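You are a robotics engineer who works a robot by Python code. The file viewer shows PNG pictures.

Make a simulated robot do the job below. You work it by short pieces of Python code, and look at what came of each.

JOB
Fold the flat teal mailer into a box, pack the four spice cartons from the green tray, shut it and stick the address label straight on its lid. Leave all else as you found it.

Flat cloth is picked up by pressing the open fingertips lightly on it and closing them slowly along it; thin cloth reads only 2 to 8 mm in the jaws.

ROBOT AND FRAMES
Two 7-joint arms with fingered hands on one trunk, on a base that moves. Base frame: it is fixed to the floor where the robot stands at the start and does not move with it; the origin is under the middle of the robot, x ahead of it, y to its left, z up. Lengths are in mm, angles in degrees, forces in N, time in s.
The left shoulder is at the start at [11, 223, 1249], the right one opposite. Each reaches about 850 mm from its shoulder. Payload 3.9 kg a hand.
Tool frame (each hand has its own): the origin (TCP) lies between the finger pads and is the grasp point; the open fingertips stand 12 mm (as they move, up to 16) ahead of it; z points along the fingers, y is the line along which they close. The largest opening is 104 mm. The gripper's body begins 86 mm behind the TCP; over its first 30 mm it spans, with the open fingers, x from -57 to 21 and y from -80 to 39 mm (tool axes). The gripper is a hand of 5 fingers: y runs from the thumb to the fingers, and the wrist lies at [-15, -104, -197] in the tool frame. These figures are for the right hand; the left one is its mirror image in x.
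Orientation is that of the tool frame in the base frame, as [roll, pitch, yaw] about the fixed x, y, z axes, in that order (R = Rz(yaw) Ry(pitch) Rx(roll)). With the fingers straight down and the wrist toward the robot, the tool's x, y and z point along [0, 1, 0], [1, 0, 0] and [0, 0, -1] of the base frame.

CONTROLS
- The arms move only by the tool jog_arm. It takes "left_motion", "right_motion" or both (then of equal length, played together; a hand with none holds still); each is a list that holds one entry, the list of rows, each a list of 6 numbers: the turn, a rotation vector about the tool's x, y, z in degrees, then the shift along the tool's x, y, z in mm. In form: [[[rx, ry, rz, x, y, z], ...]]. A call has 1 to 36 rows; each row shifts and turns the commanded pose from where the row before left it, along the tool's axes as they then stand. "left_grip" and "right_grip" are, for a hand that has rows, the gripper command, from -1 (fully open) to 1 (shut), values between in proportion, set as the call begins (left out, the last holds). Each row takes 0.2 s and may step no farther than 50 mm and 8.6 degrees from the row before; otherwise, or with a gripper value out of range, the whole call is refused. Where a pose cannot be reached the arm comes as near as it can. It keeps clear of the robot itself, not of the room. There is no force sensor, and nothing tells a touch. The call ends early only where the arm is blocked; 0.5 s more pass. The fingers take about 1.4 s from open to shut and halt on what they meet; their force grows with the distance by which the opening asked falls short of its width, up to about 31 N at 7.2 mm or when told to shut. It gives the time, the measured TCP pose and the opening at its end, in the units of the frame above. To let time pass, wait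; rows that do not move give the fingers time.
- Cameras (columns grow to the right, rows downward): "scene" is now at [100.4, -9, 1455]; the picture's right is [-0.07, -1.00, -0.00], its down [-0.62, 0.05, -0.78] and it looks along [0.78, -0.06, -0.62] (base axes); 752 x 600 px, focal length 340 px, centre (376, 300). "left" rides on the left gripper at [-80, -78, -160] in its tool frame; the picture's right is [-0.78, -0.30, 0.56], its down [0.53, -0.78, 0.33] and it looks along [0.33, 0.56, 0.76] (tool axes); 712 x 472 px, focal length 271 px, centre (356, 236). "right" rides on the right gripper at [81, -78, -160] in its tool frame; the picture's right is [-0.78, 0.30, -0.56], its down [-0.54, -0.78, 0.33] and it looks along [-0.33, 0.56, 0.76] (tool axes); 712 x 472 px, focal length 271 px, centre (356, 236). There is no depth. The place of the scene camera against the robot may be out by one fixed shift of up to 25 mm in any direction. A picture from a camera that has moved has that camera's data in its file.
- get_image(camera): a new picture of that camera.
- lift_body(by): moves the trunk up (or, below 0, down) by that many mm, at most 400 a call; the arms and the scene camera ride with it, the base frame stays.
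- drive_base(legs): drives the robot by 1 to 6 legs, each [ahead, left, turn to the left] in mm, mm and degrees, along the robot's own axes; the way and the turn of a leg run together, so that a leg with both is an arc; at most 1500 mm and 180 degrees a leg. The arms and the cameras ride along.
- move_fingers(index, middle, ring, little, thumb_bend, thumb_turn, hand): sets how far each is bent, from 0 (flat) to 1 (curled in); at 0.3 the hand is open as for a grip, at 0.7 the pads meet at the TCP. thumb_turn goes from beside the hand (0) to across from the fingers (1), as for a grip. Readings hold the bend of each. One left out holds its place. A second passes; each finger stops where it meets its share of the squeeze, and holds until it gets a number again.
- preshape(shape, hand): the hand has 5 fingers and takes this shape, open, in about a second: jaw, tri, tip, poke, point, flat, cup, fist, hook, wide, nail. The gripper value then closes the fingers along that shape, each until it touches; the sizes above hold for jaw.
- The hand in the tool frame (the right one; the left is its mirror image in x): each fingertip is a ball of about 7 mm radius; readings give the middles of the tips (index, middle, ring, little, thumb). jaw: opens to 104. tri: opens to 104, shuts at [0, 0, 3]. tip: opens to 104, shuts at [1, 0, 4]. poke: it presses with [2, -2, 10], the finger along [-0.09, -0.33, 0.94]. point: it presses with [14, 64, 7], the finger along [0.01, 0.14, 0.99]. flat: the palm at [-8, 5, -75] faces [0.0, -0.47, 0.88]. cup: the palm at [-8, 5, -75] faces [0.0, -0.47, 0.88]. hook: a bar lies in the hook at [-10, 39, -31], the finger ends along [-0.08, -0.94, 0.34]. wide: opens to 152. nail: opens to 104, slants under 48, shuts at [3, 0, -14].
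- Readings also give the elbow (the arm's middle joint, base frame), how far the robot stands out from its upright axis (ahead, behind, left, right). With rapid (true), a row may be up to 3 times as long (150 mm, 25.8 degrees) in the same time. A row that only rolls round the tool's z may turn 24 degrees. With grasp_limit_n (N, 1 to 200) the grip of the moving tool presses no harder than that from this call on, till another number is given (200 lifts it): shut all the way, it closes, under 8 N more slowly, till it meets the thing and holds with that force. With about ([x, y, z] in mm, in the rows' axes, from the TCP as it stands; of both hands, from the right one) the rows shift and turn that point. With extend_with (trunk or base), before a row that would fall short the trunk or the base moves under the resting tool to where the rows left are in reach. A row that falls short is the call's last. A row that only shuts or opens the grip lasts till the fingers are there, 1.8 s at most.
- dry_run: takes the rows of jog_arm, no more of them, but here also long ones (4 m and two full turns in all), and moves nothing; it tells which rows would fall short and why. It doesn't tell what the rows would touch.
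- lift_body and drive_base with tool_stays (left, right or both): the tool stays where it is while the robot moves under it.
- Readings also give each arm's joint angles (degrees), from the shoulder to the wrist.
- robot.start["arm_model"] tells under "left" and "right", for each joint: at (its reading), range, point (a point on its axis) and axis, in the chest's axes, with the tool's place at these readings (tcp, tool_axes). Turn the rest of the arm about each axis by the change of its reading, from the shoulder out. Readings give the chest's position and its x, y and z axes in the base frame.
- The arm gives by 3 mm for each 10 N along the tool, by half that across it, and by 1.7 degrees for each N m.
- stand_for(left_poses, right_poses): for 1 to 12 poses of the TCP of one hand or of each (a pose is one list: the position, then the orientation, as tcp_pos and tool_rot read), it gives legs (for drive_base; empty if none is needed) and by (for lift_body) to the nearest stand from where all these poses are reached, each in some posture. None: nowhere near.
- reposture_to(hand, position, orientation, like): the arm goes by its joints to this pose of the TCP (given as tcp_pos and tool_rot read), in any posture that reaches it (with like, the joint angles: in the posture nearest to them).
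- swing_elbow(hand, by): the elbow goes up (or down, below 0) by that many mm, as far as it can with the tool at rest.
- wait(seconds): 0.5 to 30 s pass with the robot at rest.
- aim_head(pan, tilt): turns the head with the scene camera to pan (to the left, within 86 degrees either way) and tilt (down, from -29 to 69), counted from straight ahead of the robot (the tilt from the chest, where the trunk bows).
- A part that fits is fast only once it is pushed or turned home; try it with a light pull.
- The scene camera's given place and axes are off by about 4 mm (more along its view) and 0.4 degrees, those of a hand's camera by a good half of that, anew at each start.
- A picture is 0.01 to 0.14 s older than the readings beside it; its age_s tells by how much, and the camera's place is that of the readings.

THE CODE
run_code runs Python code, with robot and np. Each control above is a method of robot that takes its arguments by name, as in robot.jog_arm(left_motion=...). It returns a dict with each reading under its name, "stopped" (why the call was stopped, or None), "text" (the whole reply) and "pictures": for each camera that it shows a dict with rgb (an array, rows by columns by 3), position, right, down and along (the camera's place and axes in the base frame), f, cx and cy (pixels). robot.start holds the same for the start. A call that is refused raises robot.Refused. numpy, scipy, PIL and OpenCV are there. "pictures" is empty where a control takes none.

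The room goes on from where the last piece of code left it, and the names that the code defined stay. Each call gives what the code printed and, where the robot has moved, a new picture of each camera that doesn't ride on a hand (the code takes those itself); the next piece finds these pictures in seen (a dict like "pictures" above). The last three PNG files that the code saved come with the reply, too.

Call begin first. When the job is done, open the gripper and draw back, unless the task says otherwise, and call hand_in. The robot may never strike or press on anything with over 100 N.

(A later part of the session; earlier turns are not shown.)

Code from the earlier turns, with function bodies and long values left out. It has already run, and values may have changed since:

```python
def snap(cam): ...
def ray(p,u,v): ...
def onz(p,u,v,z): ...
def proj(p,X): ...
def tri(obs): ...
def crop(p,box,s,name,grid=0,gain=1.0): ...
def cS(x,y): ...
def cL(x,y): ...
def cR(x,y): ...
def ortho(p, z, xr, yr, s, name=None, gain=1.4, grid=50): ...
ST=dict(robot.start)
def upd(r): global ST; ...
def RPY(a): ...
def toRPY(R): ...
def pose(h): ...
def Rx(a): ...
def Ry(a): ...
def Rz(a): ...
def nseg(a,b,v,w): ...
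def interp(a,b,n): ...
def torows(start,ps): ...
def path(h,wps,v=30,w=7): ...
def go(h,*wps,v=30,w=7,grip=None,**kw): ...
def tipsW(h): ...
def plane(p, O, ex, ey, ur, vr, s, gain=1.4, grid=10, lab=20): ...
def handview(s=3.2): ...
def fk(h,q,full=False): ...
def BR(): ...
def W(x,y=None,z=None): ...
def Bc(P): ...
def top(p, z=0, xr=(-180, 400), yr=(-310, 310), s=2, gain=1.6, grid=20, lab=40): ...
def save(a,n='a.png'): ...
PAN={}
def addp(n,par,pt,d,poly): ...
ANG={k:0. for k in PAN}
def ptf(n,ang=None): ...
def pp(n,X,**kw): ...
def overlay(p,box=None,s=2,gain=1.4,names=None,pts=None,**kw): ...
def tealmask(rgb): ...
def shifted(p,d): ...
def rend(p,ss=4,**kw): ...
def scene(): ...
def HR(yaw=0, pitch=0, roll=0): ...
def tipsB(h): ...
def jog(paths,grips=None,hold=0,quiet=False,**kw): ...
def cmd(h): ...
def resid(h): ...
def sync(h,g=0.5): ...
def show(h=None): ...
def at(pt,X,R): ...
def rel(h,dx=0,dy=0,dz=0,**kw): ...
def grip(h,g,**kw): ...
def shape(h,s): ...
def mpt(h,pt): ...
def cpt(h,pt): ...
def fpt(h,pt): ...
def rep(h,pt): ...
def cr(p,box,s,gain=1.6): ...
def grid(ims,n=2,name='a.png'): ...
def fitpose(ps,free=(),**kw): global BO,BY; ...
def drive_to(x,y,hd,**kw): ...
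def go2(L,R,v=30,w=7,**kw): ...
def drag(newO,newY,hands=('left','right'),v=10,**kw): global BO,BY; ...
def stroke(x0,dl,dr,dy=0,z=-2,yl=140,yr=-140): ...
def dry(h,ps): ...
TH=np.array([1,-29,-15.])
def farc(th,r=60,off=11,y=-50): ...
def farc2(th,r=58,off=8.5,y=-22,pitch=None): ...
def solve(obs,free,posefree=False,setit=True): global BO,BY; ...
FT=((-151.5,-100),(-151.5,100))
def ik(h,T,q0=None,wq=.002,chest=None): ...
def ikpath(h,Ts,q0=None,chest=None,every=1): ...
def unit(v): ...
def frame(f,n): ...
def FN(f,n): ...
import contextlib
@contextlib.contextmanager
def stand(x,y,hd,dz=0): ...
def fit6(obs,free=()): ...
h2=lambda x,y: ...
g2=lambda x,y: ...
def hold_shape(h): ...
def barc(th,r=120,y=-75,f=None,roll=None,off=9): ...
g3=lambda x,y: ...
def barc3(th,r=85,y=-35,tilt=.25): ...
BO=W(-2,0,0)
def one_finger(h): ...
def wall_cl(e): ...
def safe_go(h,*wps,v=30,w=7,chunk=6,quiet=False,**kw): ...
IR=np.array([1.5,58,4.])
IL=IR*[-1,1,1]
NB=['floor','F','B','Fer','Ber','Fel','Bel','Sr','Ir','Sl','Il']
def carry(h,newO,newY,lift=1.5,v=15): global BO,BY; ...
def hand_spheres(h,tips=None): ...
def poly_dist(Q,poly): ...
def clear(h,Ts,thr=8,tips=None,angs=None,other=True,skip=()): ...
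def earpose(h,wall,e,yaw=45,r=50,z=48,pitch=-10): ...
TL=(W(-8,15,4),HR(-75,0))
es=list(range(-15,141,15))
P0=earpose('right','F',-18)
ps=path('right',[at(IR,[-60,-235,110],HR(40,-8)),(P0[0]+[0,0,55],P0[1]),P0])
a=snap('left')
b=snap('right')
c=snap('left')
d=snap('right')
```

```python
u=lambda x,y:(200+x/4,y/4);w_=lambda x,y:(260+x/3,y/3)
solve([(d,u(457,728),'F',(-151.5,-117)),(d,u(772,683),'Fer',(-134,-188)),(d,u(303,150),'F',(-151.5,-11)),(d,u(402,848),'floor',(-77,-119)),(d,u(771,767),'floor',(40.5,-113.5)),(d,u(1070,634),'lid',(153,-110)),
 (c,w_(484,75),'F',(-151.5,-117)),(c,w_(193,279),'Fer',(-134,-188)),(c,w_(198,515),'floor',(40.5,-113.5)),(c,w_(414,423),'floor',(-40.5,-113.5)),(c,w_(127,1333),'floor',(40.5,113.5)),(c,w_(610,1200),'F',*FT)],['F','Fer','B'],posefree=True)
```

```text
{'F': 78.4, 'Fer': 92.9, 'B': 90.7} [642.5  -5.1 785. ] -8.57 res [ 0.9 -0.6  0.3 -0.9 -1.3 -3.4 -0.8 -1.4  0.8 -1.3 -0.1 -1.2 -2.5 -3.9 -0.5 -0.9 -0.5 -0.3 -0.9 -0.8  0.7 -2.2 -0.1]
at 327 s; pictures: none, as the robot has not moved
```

```python
def bear(h,e):
    return earpose(h,'B',e,yaw=np.interp(e,[0,40,80],[75,60,42]),r=np.interp(e,[0,60],[58,50]),z=np.interp(e,[0,60],[42,48]),pitch=np.interp(e,[0,40,80],[12,5,-10]))
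es=list(range(-8,141,12))+[136]
Ts=[bear('right',e) for e in es];clear('right',Ts,angs=[{'Ber':max(e,4)} for e in es]);ikpath('right',Ts,every=4)
pre=[at(IR,[20,-205,45],HR(60,5)),at(IR,[70,-208,42],HR(70,12)),at(IR,[93,-205,42],HR(75,12)),bear('right',-8)]
ps=path('right',pre);clear('right',ps);ikpath('right',ps,every=3);
```

```text
right 14 poses: index-Ber -4@12
0 [  67   33   -1    7   62  -87 -108] e2.5 elb [ 398 -206 1083] wrist [  57 -371  205]
4 [ 32  33  10  68  62 -91 -67] e0.0 elb [ 295 -207  955] wrist [ -27 -326  232]
8 [ 27  29   4  91  43 -96 -33] e0.0 elb [ 282 -185  931] wrist [ -55 -223  274]
12 [ 30  25   1  91  40 -96 -30] e0.0 elb [ 296 -166  928] wrist [ -46 -183  274]
13 [ 30  25   1  91  40 -96 -30] e0.0 elb [ 296 -166  928] wrist [ -46 -183  274]
right 10 poses: clear
0 [ 15  50  -1  96  69 -81 -34] e0.0 elb [ 204 -276  980] wrist [-103 -281  265]
3 [ 26  47   0  69  81 -82 -67] e0.0 elb [ 248 -264  984] wrist [ -55 -368  231]
6 [ 56  39  -9  24  78 -89 -99] e0.0 elb [ 356 -232 1045] wrist [  17 -402  205]
9 [  67   33    3    7   58  -87 -108] e2.5 elb [ 398 -206 1083] wrist [  57 -371  205]
at 327 s; pictures: none, as the robot has not moved
```

```python
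for yw,pt in[(55,12),(55,22),(60,18),(50,25)]:
    T=[earpose('right','B',e,yaw=yw,r=60,z=42,pitch=pt) for e in(-6,10,25)];print(yw,pt);clear('right',T,angs=[{'Ber':4},{'Ber':10},{'Ber':25}],thr=12);ikpath('right',T[:1])
```

```text
55 12
right 3 poses: thumb-Ir 12@0, index-Ber -1@1
0 [ 36  38   0  55  77 -77 -71] e0.0 elb [ 302 -228  979] wrist [ -11 -349  205]
55 22
right 3 poses: thumb-Ir -8@0, thumb-table -6@0, index-Ber -2@1
0 [ 34  36   7  50  83 -77 -81] e0.0 elb [ 299 -219  968] wrist [ -25 -370  168]
60 18
right 3 poses: thumb-Ir -0@0, thumb-table 2@0, index-Ber -1@1
0 [ 41  36   3  43  80 -81 -85] e0.0 elb [ 322 -221  989] wrist [  -3 -371  183]
50 25
right 3 poses: thumb-Ir -7@0, thumb-table -11@0, index-Ber -3@1
0 [ 28  34  11  56  84 -72 -78] e0.0 elb [ 277 -214  949] wrist [ -46 -364  156]
at 327 s; pictures: none, as the robot has not moved
```

```python
def bear(h,e):
    return earpose(h,'B',e,yaw=np.interp(e,[0,40,80],[55,52,42]),r=np.interp(e,[0,60],[60,50]),z=np.interp(e,[0,60],[42,48]),pitch=np.interp(e,[0,30,80],[10,6,-10]))
pre=[at(IR,[20,-205,45],HR(52,5)),at(IR,[70,-208,42],HR(55,10)),at(IR,[93,-205,42],HR(55,10)),bear('right',-8)]
clear('right',path('right',pre))
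safe_go('right',*pre,v=20)
b0=snap('right')
safe_go('right',*[bear('right',e) for e in list(range(0,121,15))+[134]],v=15,chunk=36)
a=snap('left');b=snap('right')
safe_go('right',*[bear('right',e) for e in range(120,59,-15)],v=20,chunk=36)
c=snap('left');d=snap('right')
grid([overlay(a,s=1,names=NB,Ber=135),overlay(b,s=1,names=NB,Ber=135),overlay(c,s=1,names=NB,Ber=90),overlay(d,s=1,names=NB,Ber=90)],2)
```

```text
right 7 poses: clear
right [  61.  -226.1   33.3] err [ 0.2 -2.6 -2.6] [-0.2  0.2 -0.4] w 96.6 J [ 37  40  -5  56  78 -76 -69] elb [ 301 -237  985]
right [  -8.3 -127.    62.2] err [-1.5  0.3  0.2] [ 0.1  0.1 -0. ] w 92.2 J [ 31  40 -16  93  55 -85 -18] elb [ 281 -234  970]
right [  -2.9 -194.1   54.4] err [-1.6 -1.6 -1.2] [-0.1 -0.4 -0.4] w 99.1 J [ 25  46  -8  86  66 -78 -36] elb [ 248 -255  974]
at 339 s; pictures: scene, a.png
```

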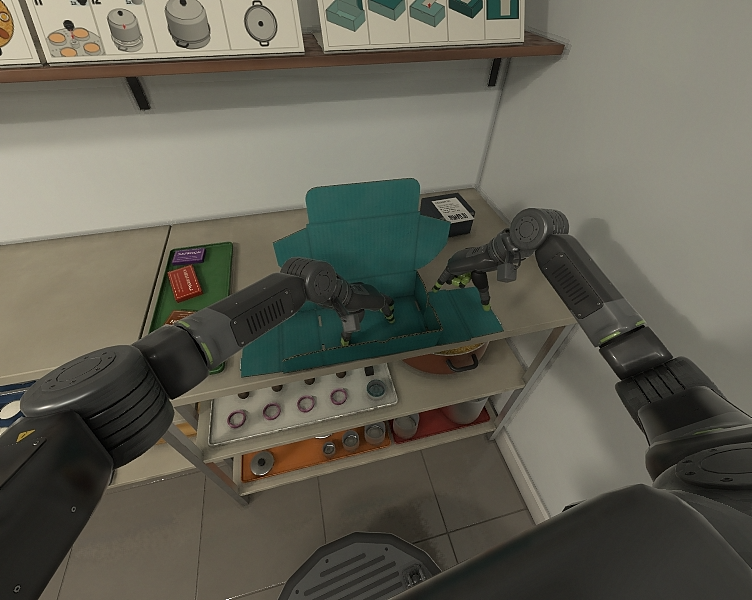

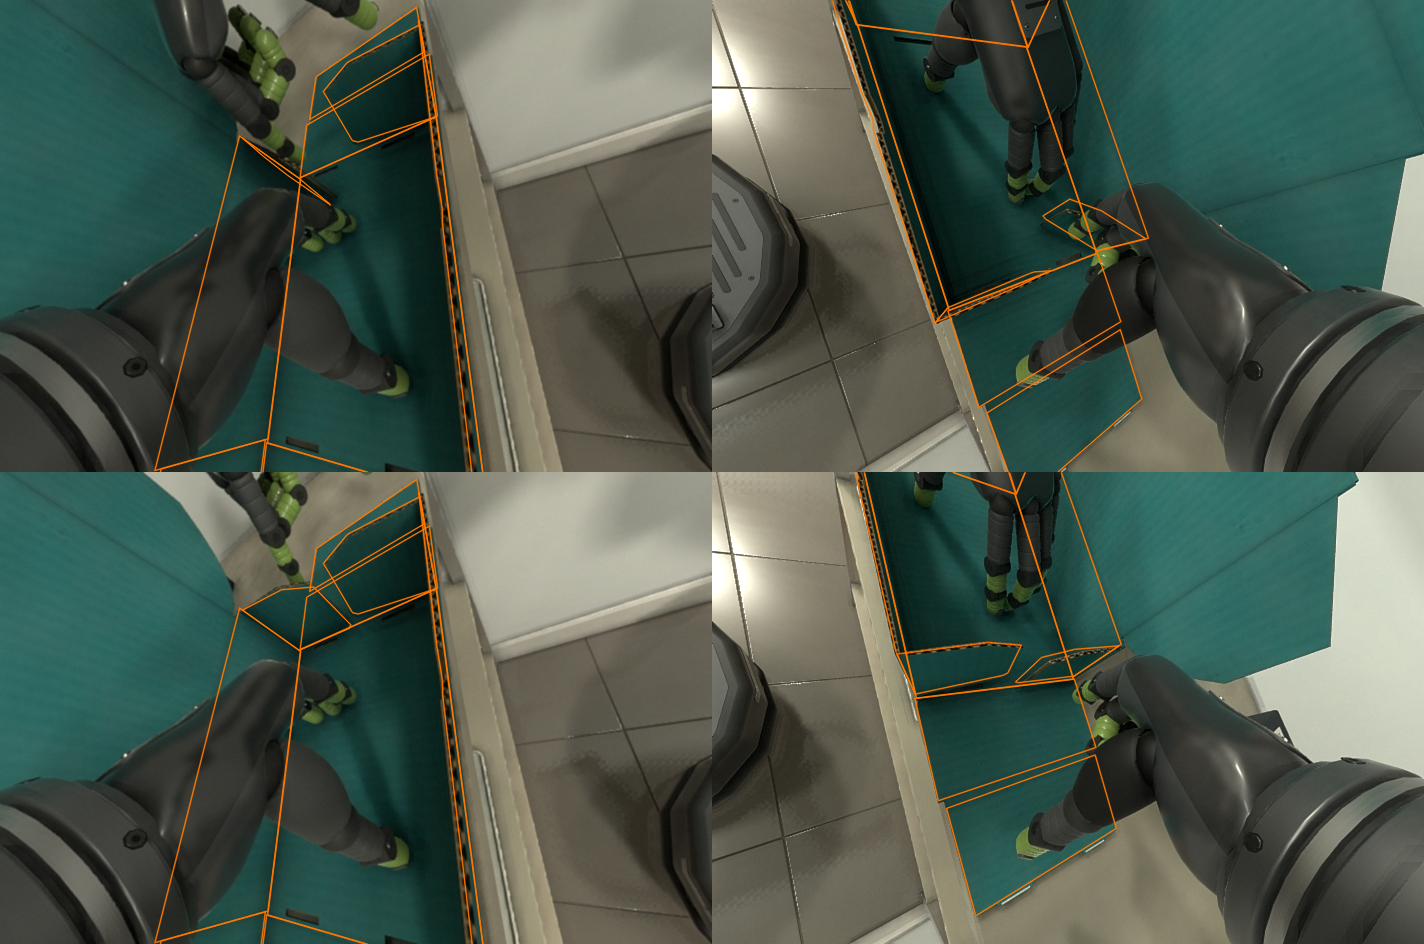

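```python
ANG.update(Ber=87,B=88)
def cgo(h,*wps,thr=5,allow=(),v=25,w=7,chunk=None,**kw):
    """move only if clear of the panels"""
    import io
    ps=path(h,wps,min(v,12),min(w,4));buf=io.StringIO()
    with contextlib.redirect_stdout(buf): clear(h,ps,thr=thr,skip=allow)
    t=buf.getvalue()
    bad=[x for x in t.split('poses: ')[1].strip().split(', ') if x!='clear' and not x.endswith('@0') and not any(('-'+a+' ') in x for a in allow)]
    if bad: raise RuntimeError('not clear: '+t)
    safe_go(h,*wps,v=v,w=w,chunk=chunk or (6 if h=='right' else 36),**kw)
cgo('right',at(IR,[10,-190,60],HR(45,0)),at(IR,[-10,-160,150],HR(50,0)))
rel('left',dz=20,quiet=True)
cgo('left',W(-10,15,120),(W(-60,200,130),HR(-45,0)))
shape('left','tip');grip('left',-1,quiet=True)
shape('right','jaw');grip('right',-1,quiet=True)
cgo('right',(W(-8,-15,125),HR(68,0)),W(-8,-15,25))
go('right',W(-8,-15,3.5),v=10)
P0=earpose('left','F',-18)
cgo('left',(P0[0]+[0,0,55],P0[1]),P0)
a=snap('left');b=snap('right')
grid([overlay(a,s=1,names=NB),overlay(b,s=1,names=NB)],2)
```

```text
right [ -48.3 -205.5  153.5] err [-2.1 -0.1 -0.5] [-0.1 -0.3 -0. ] w 99.0 J [ 21  55   3 100  78 -85 -31] elb [ 219 -291 1010]
left [-60.  201.4 130.4] err [-0.   1.4  0.4] [-0.1  0.1  0.2] w 97.3 J [ 80  32 -86 100  67 -54  20] elb [ 438  574 1120]
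right [ -9.  -15.2  23.6] err [-1.  -0.2 -1.4] [-0.5  0.1 -0.1] w 103.3 J [ 33  33 -24  87  65 -76 -41] elb [ 305 -193  949]
right [ -7.9 -16.1   8.7] err [ 0.1 -1.1  5.2] [ 0.6 -0.7 -0. ] w 102.2 J [ 32  32 -24  84  65 -73 -44] elb [ 300 -190  947]
Traceback (most recent call last):
  File "code79", line 20, in <module>
    cgo('left',(P0[0]+[0,0,55],P0[1]),P0)
    ~~~^^^^^^^^^^^^^^^^^^^^^^^^^^^^^^^^^^
  File "code79", line 10, in cgo
    if bad: raise RuntimeError('not clear: '+t)
            ^^^^^^^^^^^^^^^^^^^^^^^^^^^^^^^^^^^
RuntimeError: not clear: left 12 poses: index-Fel -2@11
at 357 s; pictures: scene
```

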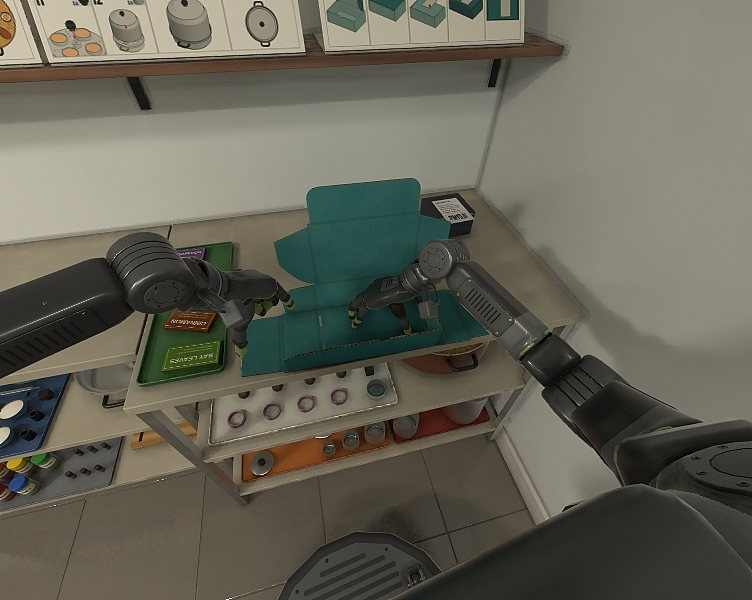

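```python
P0=earpose('left','F',-34)
cgo('left',(P0[0]+[0,0,55],P0[1]),P0)
go('left',*[earpose('left','F',e) for e in range(-15,136,15)],v=15)
a=snap('left');b=snap('right')
go('left',*[earpose('left','F',e) for e in range(120,59,-15)],v=20)
c=snap('left');d=snap('right')
ANG['Fel']=92
grid([overlay(a,s=1,names=NB,Fel=135),overlay(b,s=1,names=NB,Fel=135),overlay(c,s=1,names=NB),overlay(d,s=1,names=NB)],2)
def bearL(e):
    return earpose('left','B',e,yaw=np.interp(e,[0,40,80],[52,52,42]),r=np.interp(e,[0,60],[61,50]),z=np.interp(e,[0,60],[42,48]),pitch=np.interp(e,[0,30,80],[5,4,-10]))
es=list(range(-10,141,12));clear('left',[bearL(e) for e in es],angs=[{'Bel':max(e,0)} for e in es],thr=12)
pre=[at(IL,[20,202,45],HR(-50,2)),at(IL,[70,203,43],HR(-52,4)),at(IL,[96,200,42],HR(-52,5)),bearL(-10)]
clear('left',path('left',pre,10),thr=12);ikpath('left',pre);print([Bc(T[0]+T[1]@[0,-60,2]) for T in pre])
```

```text
left [-150.1  193.1   64. ] err [-0.3 -1.5  2. ] [ 0.1 -0.1  0.3] w 97.4 J [ 76  30 -94 110  58 -61  34] elb [ 437  569 1102]
left [-74.2 128.9  64.5] err [-0.7  0.3  2.5] [ 0.1 -0.1  0.4] w 97.4 J [ 77  15 -92  88  65 -59  26] elb [ 464  482 1101]
left [-77.7 191.4  65. ] err [-1.9  1.1  3. ] [ 0.  -0.1  0.3] w 91.3 J [ 78  24 -92  94  67 -57  21] elb [ 450  533 1106]
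left 13 poses: index-Bel -3@1
left 21 poses: index-Bel 6@15
0 [ 71  31 -87  82  78 -42  -8] e0.0 elb [ 425  572 1081] wrist [-76 342 240]
1 [ 70  24 -81  66  89 -43 -27] e0.0 elb [ 437  534 1069] wrist [-25 352 232]
2 [ 69  19 -78  56  93 -44 -34] e0.0 elb [ 445  508 1066] wrist [ -1 351 228]
3 [ 70  17 -80  56  91 -43 -31] e0.0 elb [ 448  495 1066] wrist [ -2 327 228]
[array([-54.7, 293.4,  42.9]), array([ -1.4, 296.8,  36.8]), array([ 24.7, 293.7,  33.7]), array([ 23.7, 269.3,  33.7])]
at 366 s; pictures: scene, a.png
```

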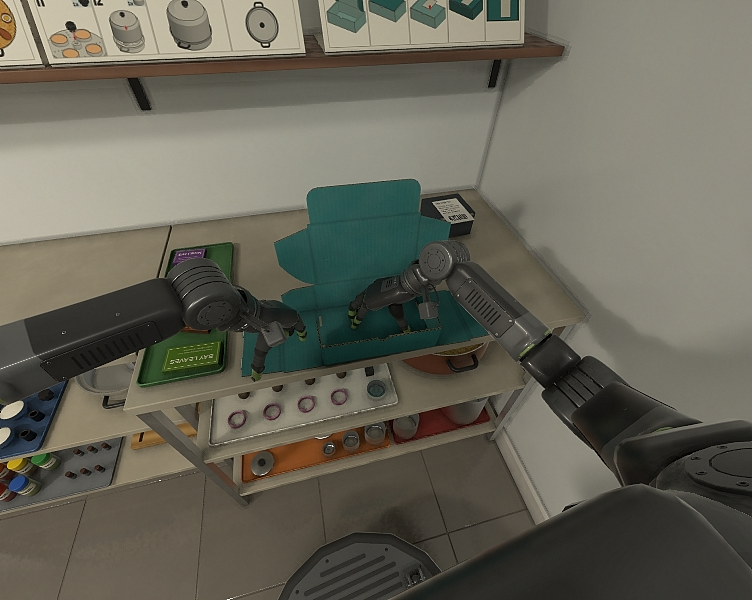

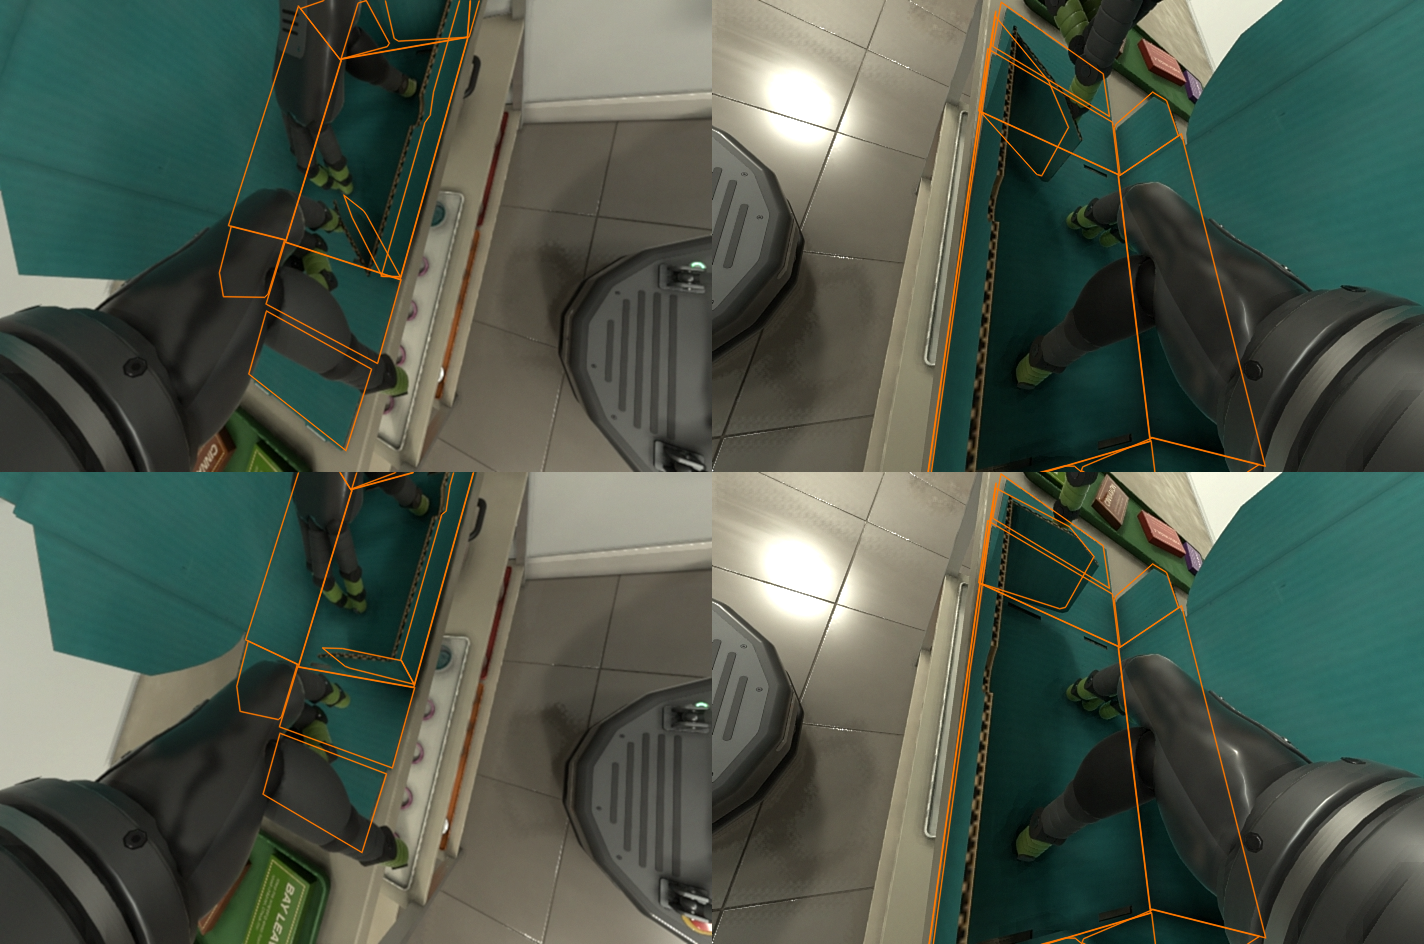

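```python
ANG.update(F=85,Fel=86)
cgo('left',*pre,v=20,thr=3)
go('left',*[bearL(e) for e in list(range(0,121,15))+[130,139]],v=15)
a=snap('left');b=snap('right')
go('left',*[bearL(e) for e in range(120,59,-15)],v=20)
c=snap('left');d=snap('right')
ANG['Bel']=90
grid([overlay(a,s=1,names=NB,Bel=135),overlay(b,s=1,names=NB,Bel=135),overlay(c,s=1,names=NB),overlay(d,s=1,names=NB)],2)
```

```text
left [ 59.1 223.   40.8] err [-1.3  0.6 -0.1] [-0.1  0.  -0.1] w 91.3 J [ 71  18 -82  58  92 -42 -30] elb [ 450  502 1068]
left [ -4.9 124.5  63. ] err [-0.7  0.8  1. ] [ 0.1  0.  -0.1] w 88.4 J [ 80   7 -93  68  74 -55  15] elb [ 470  436 1110]
left [ -2.5 192.9  58.7] err [-1.4  0.5  2.3] [ 0.3 -0.2  0.2] w 95.0 J [ 78  20 -92  76  76 -48   4] elb [ 457  512 1103]
at 377 s; pictures: scene, a.png
```

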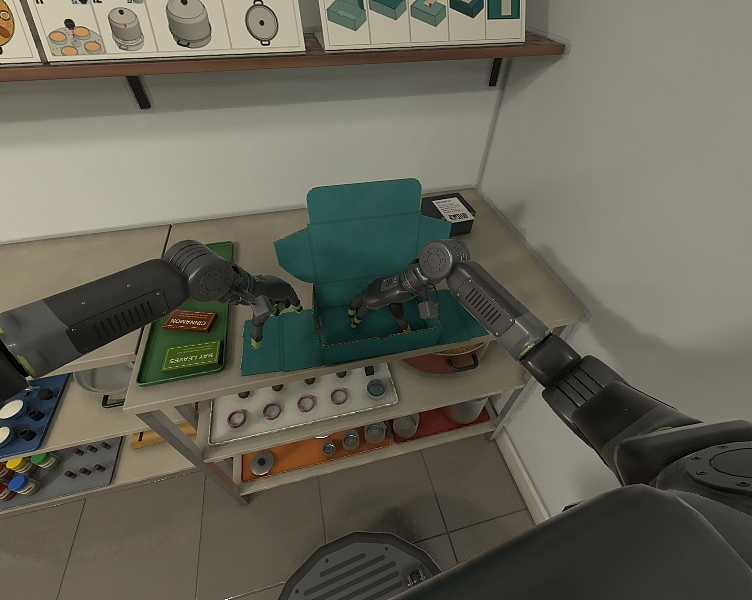

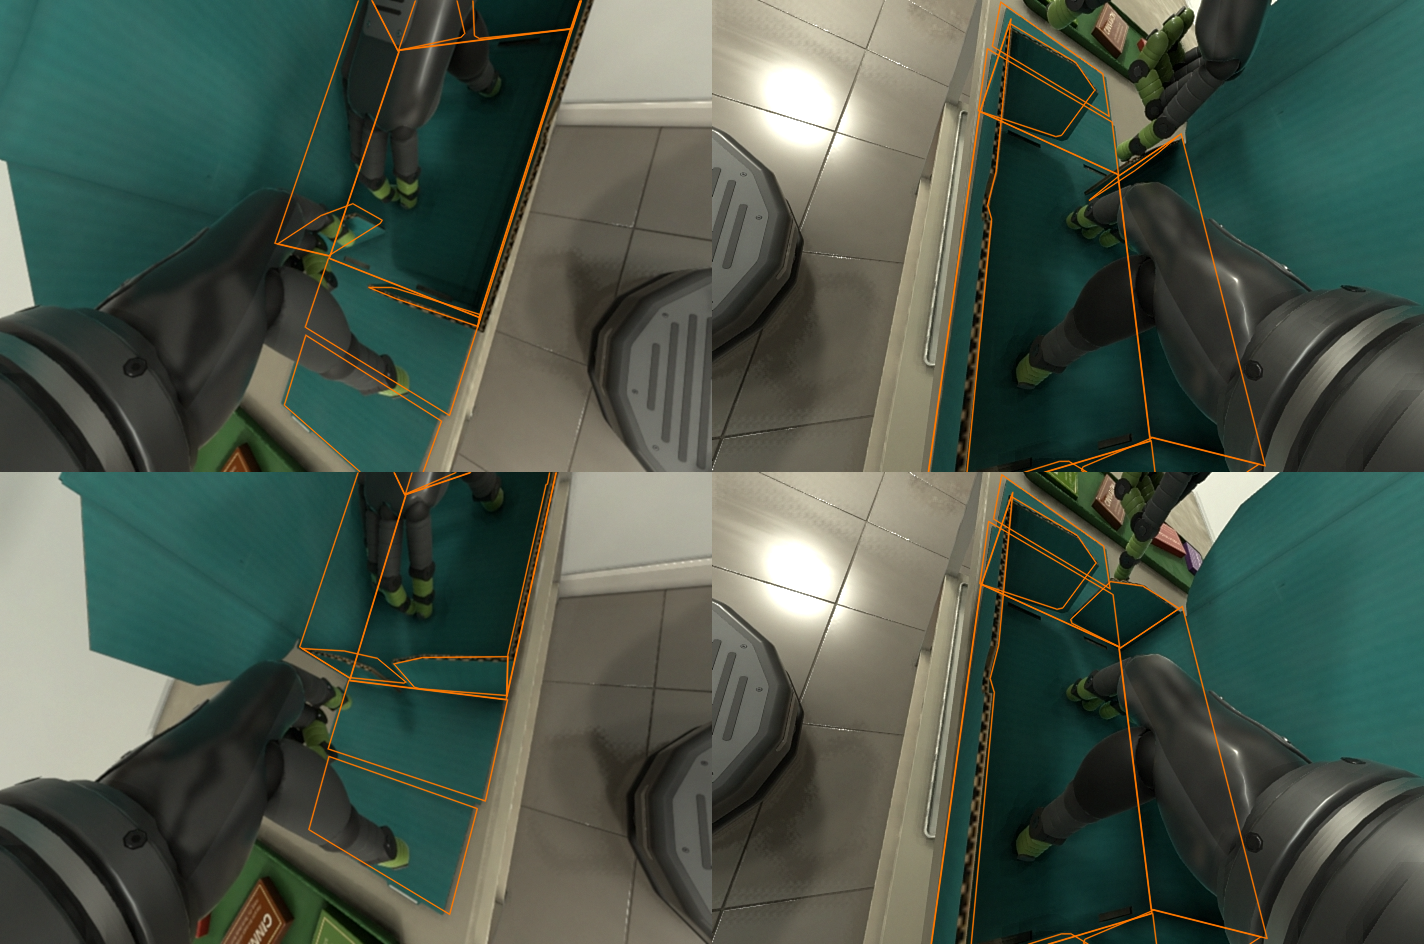

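```python
ANG.update(F=83,Fel=85,Bel=88)
cgo('left',at(IL,[10,190,70],HR(-45,0)),at(IL,[-60,230,130],HR(-30,10)))
rel('right',dz=20,quiet=True)
cgo('right',W(-10,-15,125),(W(-50,-25,135),HR(30,0)),(W(-82,-30,125),HR(0,5)))
shape('right','tri');grip('right',-0.1,quiet=True)
cgo('right',W(-82,-30,59),v=15,thr=2)
grip('right',1)
go('right',(W(-74,-30,59),HR(0,0)),v=4)
s=scene();fitpose([s])
carry('right',[606,-8],-6.7,lift=.5)
grip('right',0.1,quiet=True);rel('right',dz=70)
shape('right','jaw');shape('left','nail')
s=scene();fitpose([s]);save(overlay(s,(200,150,600,420),3))
```

```text
left [-110.8  262.7  126.1] err [-1.5  2.5  2.2] [ 0.1 -0.2  0.1] w 95.1 J [ 72  49 -86 122  40 -52  48] elb [ 375  651 1103]
right [-82.9 -29.  122.9] err [-0.9  1.  -2.1] [ 0.1  0.1 -0.1] w 98.8 J [  22   31  -22  130   14 -100   41] elb [ 256 -188  921]
right [-84.3 -32.7  57.3] err [-2.3 -2.7 -1.7] [-0.   0.1  0.2] w 57.0 J [ 13  32 -24 125   8 -87  42] elb [ 214 -190  909]
right [-83.9 -29.8  56.8] err [-1.9  0.2 -2.2] [-0.   0.1  0.2] w 1.5 J [ 13  32 -24 125   8 -87  42] elb [ 214 -190  909]
right [-75.4 -31.9  58.5] err [-1.4 -1.9 -0.5] [ 0.  -0.2  0.1] w 1.1 J [ 18  31 -23 122  13 -91  40] elb [ 238 -183  909]
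fit [641.8  -5.7 785. ] -9.84 {} 1165
right [-106.4  -45.1   57.1] err [-0.7 -1.8 -1.9] [-0.4 -0.3 -0.4] w 1.6 J [ 11  35 -21 128  15 -90  40] elb [ 206 -205  912]
right [-73.2 -31.7 126.2] err [-0.5 -0.7 -2.8] [-0.4 -0.2 -0.4] w 47.8 J [  21   34  -19  133   21 -104   39] elb [ 251 -198  927]
fit [605.2 -10.6 785. ] -7.19 {} 1258
at 405 s; pictures: scene, a.png
```

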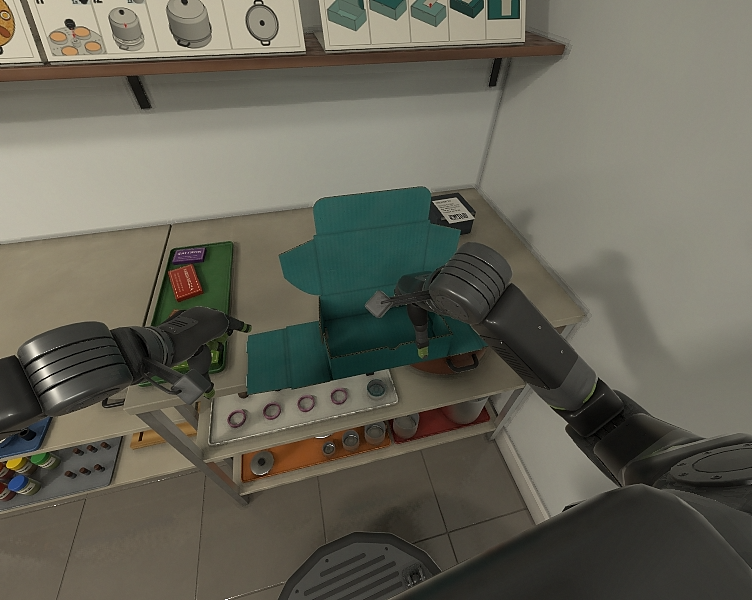

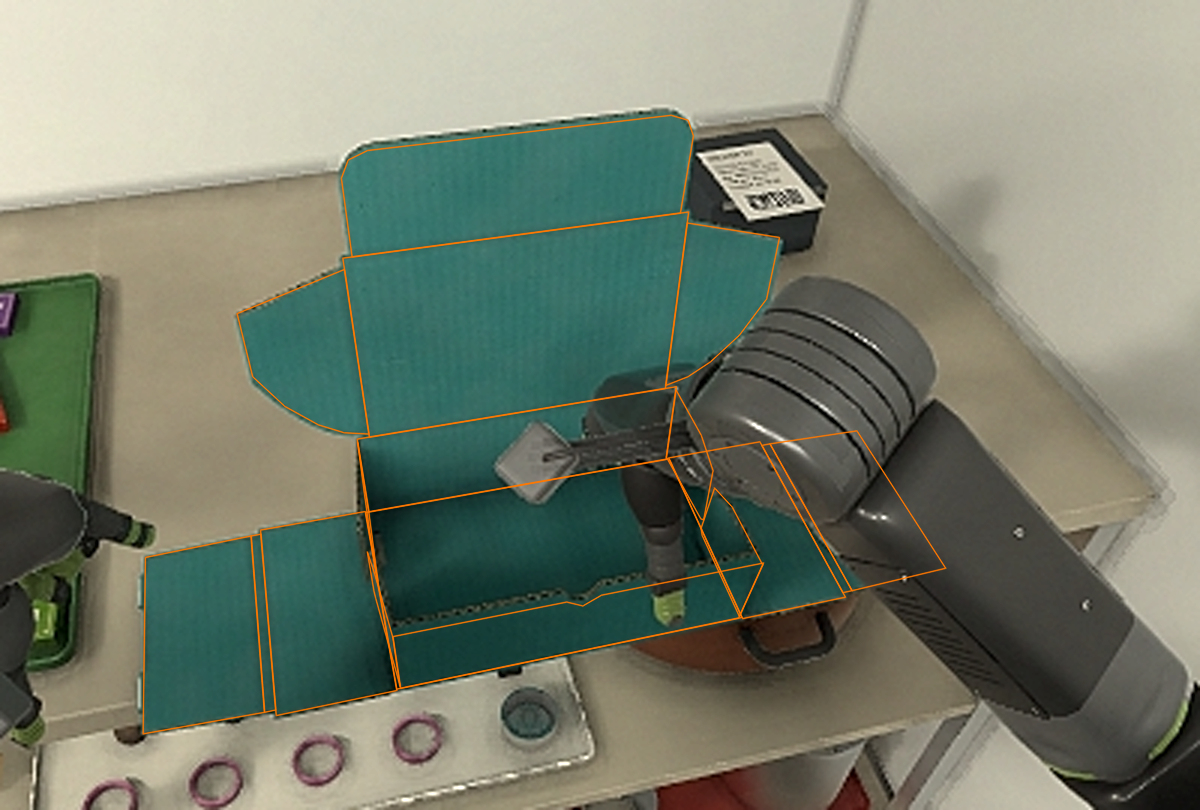

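```python
ANG.update(F=89)
grip('right',-0.7,quiet=True);grip('left',0.2,quiet=True)
cgo('right',(W(-30,-38,135),HR(40,0)),(W(0,-38,125),HR(75,0)),W(0,-38,25),thr=3)
go('right',W(0,-38,3.5),v=10)
def uu(a): a=np.radians(a);return np.array([np.cos(a),np.sin(a)])
def nn(a): a=np.radians(a);return np.array([np.sin(a),-np.cos(a)])
def sidept(al,be,d,off):
    q=77*uu(al)+7*uu(al+be/2)+d*uu(al+be)+off*nn(al+be);return 119.5+q[0],q[1]-2
def sang(c,al,be): return {'S'+c:al,'P'+c:be/2,'I'+c:be/2}
def hookpose(h,al,be,x=-57,d=52,off=11):
    sy=1 if h=='left' else -1;y,z=sidept(al,be,d,off)
    return at(TH*[-sy,1,1],[x,sy*y,z],HR(-sy*5,np.interp(al,[0,60],[35,30])))
AB=[(0,0),(10,9),(20,17),(30,25),(40,32),(50,33),(60,33),(70,33),(80,33),(90,35)]
Ts=[hookpose('left',*ab) for ab in AB];clear('left',Ts,angs=[sang('l',*ab) for ab in AB]);ikpath('left',Ts,every=3)
pre=[at(TH*[-1,1,1],[-105,255,60],HR(-5,35)),at(TH*[-1,1,1],[-100,255,-16],HR(-5,35)),at(TH*[-1,1,1],[-57,255,-16],HR(-5,35))]
clear('left',path('left',pre,10));dry('left',path('left',pre+Ts))
```

```text
right [ -4.1 -40.   22.8] err [-4.1 -2.  -2.2] [-0.3  0.1 -0.1] w 88.7 J [ 30  38 -22  89  73 -79 -51] elb [ 282 -220  957]
right [ -0.8 -40.3   8. ] err [-0.8 -2.3  4.5] [ 0.4 -0.5 -0.1] w 87.3 J [ 29  37 -22  86  73 -77 -54] elb [ 279 -215  953]
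left 10 poses: thumb-Il -4@0, thumb-table -19@0, ring-Il 6@1, middle-Il -1@3, index-Il -5@4
0 [ 42  32 -88 103 -33 -62  95] e0.0 elb [338 580 961] wrist [-221  286   93]
3 [ 50  31 -84 115 -17 -72  83] e0.0 elb [371 573 988] wrist [-216  260  191]
6 [ 55  20 -82 114  -9 -83  77] e0.0 elb [405 512 993] wrist [-211  197  244]
9 [ 56   7 -83 106 -10 -87  77] e0.0 elb [417 441 990] wrist [-211  126  251]
left 20 poses: middle-Il 8@15, ring-Il 7@16, thumb-Il -2@19, thumb-table -22@19
every row is in reach
left
at 415 s; pictures: scene
```

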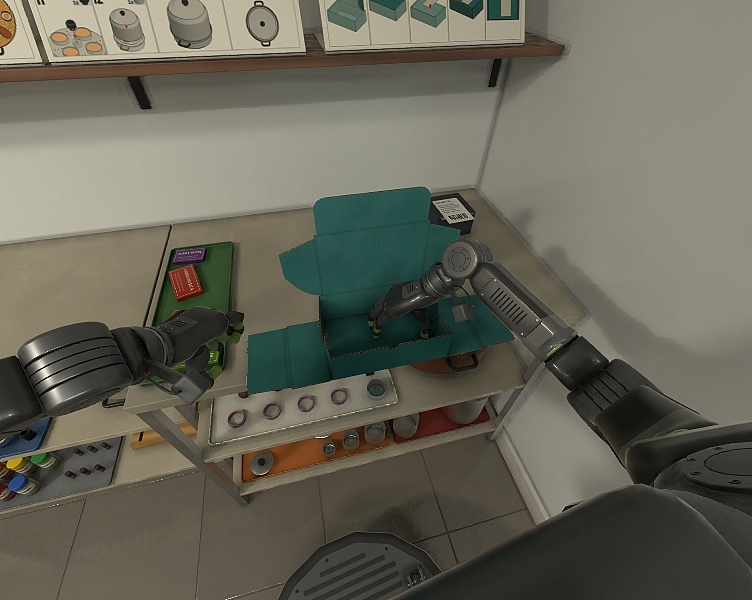

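```python
AB=[(0,0),(10,9),(20,18),(30,27),(40,35),(50,36),(60,36),(70,36),(80,36),(90,38)]
Ts=[hookpose('left',*ab,x=-59,d=60) for ab in AB];clear('left',Ts,angs=[sang('l',*ab) for ab in AB])
pre=[at(TH*[-1,1,1],[-105,263,60],HR(-5,35)),at(TH*[-1,1,1],[-100,263,-17],HR(-5,35)),at(TH*[-1,1,1],[-59,263,-17],HR(-5,35))]
go('left',*pre[:2]);go('left',pre[2],v=10)
a=snap('left')
go('left',*Ts[:6],v=12)
b=snap('left');c=snap('right')
grid([overlay(a,s=1,names=NB),overlay(b,s=1,names=NB,**sang('l',50,36)),overlay(c,s=1,names=NB,**sang('l',50,36))],2)
```

```text
left 10 poses: thumb-Il -4@0, middle-Il 4@2, index-Il 3@3
left [-71.  263.2 -10.4] err [-3.3  2.   2.3] [ 0.1 -0.2 -0. ] w 41.3 J [ 36  37 -86 110 -39 -64  95] elb [308 600 957]
left [-27.6 262.4 -11.3] err [-0.9  1.3  1.4] [ 0.1 -0.2 -0. ] w 41.3 J [ 39  34 -85 103 -35 -60  95] elb [326 586 958]
left [-26.5 186.6 124.7] err [-0.1  1.7  0.2] [-0.1 -0.1 -0.1] w 41.0 J [ 52  24 -80 117 -11 -81  76] elb [392 531 987]
at 423 s; pictures: scene, a.png
```

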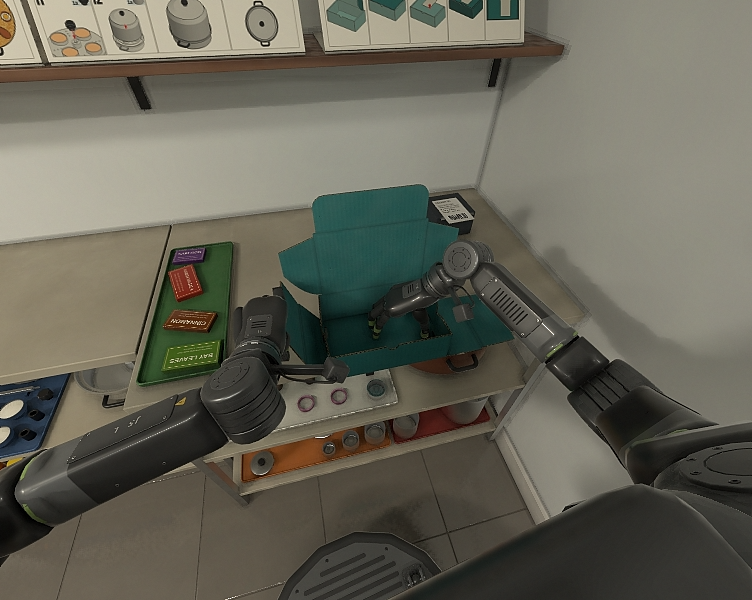

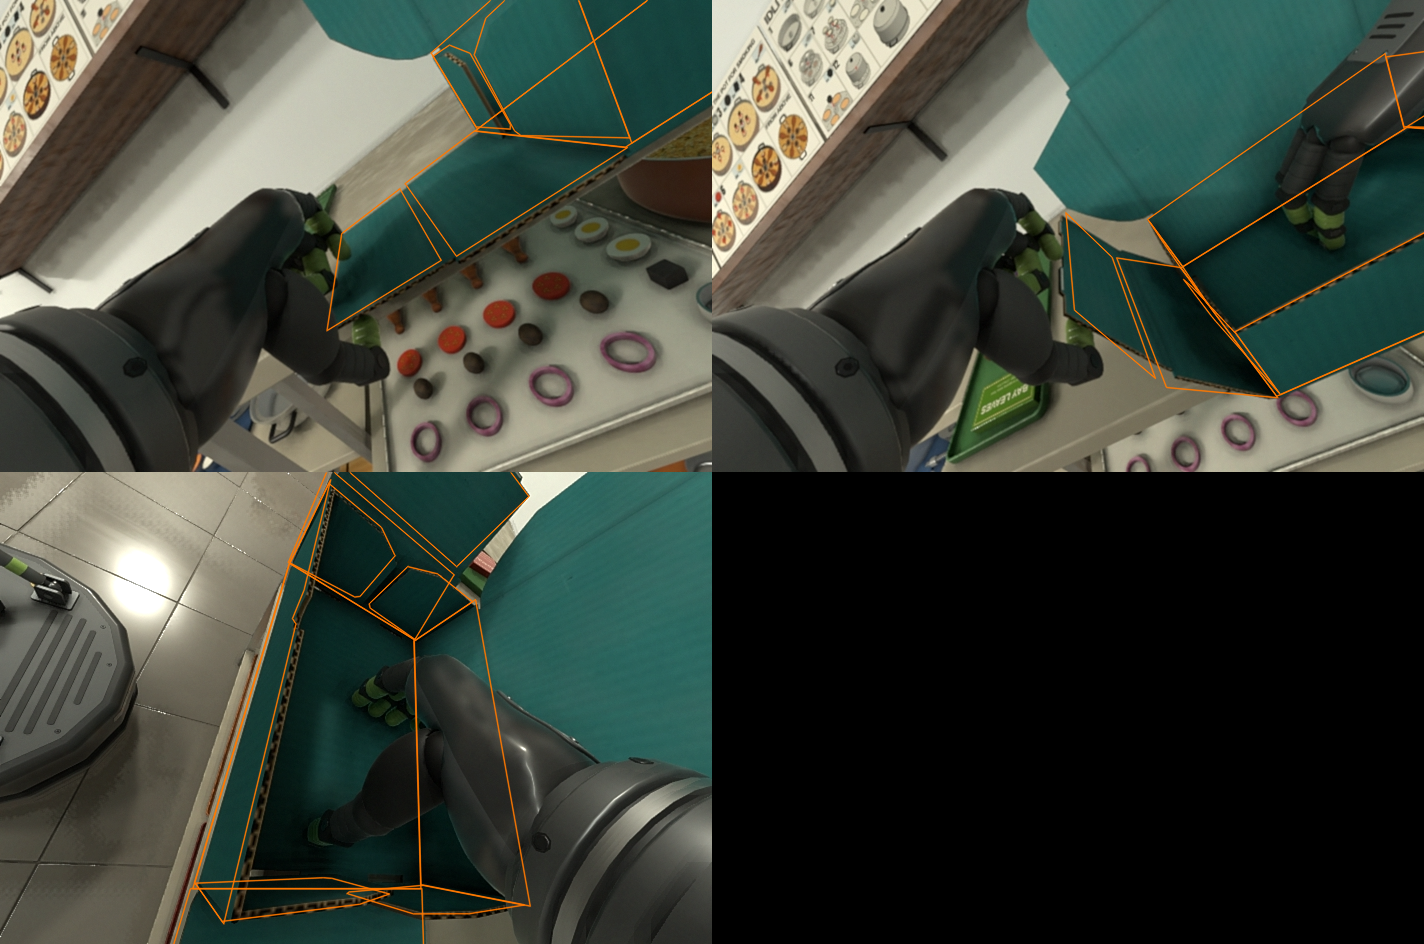

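```python
Ts2=[hookpose('left',*ab,x=-59,d=58) for ab in[(65,26),(75,26),(85,26),(90,35),(90,55)]]
go('left',*Ts2,v=12)
b=snap('left');c=snap('right')
go('left',*Ts2[-2::-1],hookpose('left',50,20,x=-59,d=58),hookpose('left',38,10,x=-59,d=60),v=20)
b2=snap('left');c2=snap('right')
grid([overlay(b,s=1,names=NB,**sang('l',90,55)),overlay(c,s=1,names=NB,**sang('l',90,55)),overlay(b2,s=1,names=NB,**sang('l',50,10)),overlay(c2,s=1,names=NB,**sang('l',50,10))],2)
```

```text
left [-27.4  73.9 128.3] err [-1.   0.7  3.3] [ 0.2 -0.3 -0.3] w 41.4 J [ 53   4 -82 103 -13 -87  75] elb [409 422 981]
left [-29.2 234.3  91. ] err [-2.7  2.5  1. ] [-0.1 -0.1  0.1] w 41.3 J [ 48  32 -81 118 -16 -72  80] elb [364 577 986]
at 430 s; pictures: scene, a.png
```

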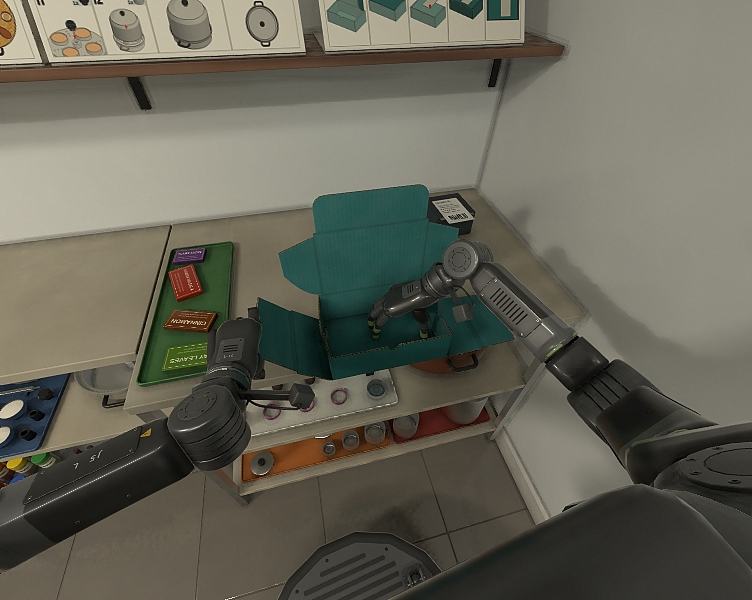

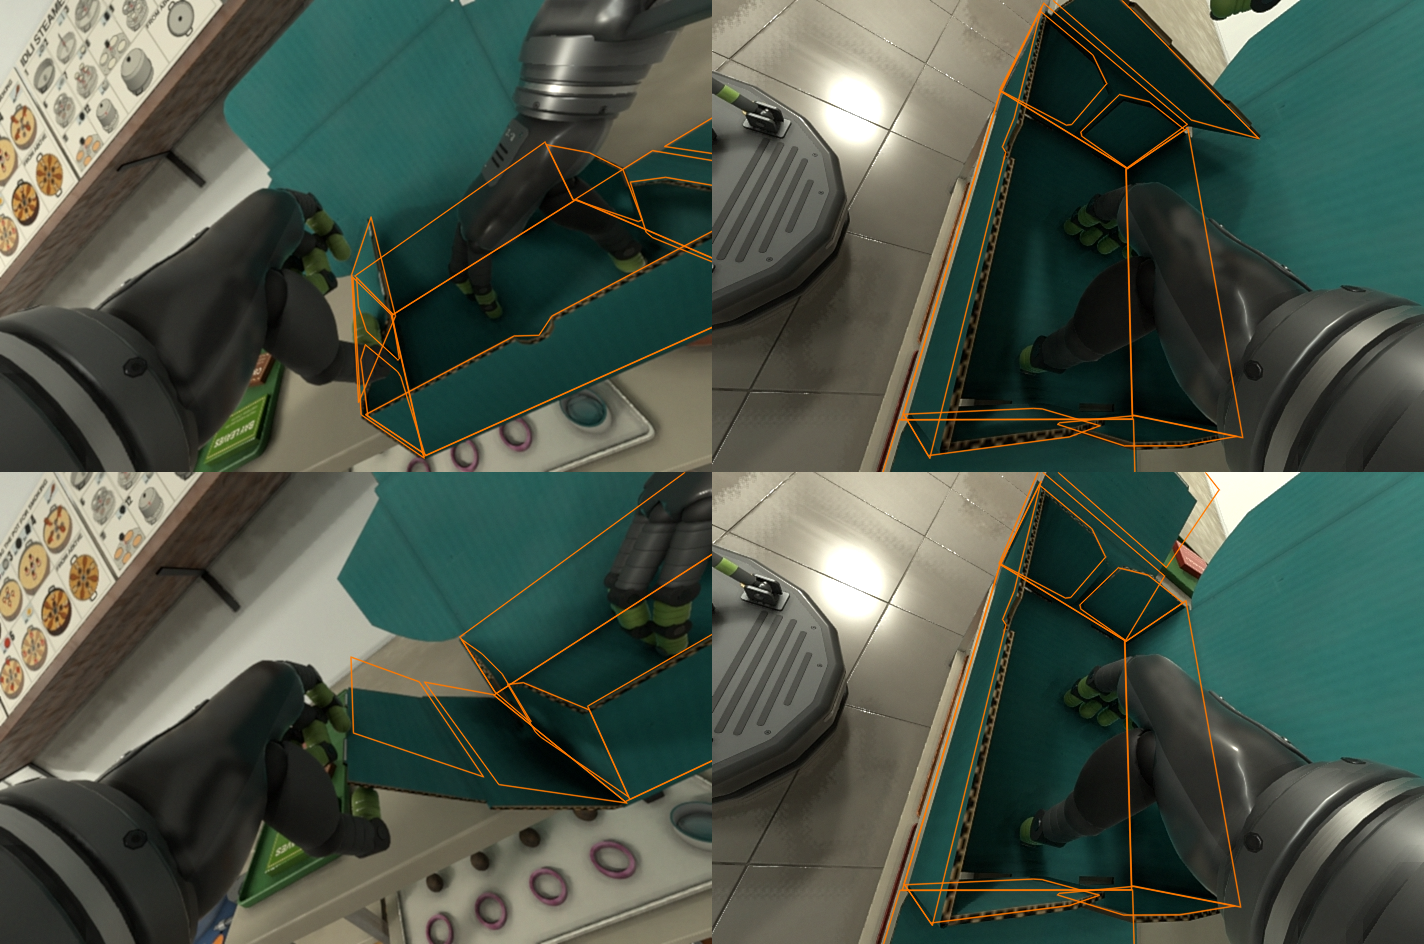

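```python
rel('left',dy=8,dz=-8,quiet=True);rel('left',dx=-60,dy=10,quiet=True)
b=snap('left');c=snap('right')
save(overlay(b,(300,0,712,330),3,gain=1.7,names=[]),'a.png');save(overlay(c,(180,0,560,472),3,gain=1.8,names=[]),'b.png')
```

```text
at 431 s; pictures: scene, a.png, b.png
```

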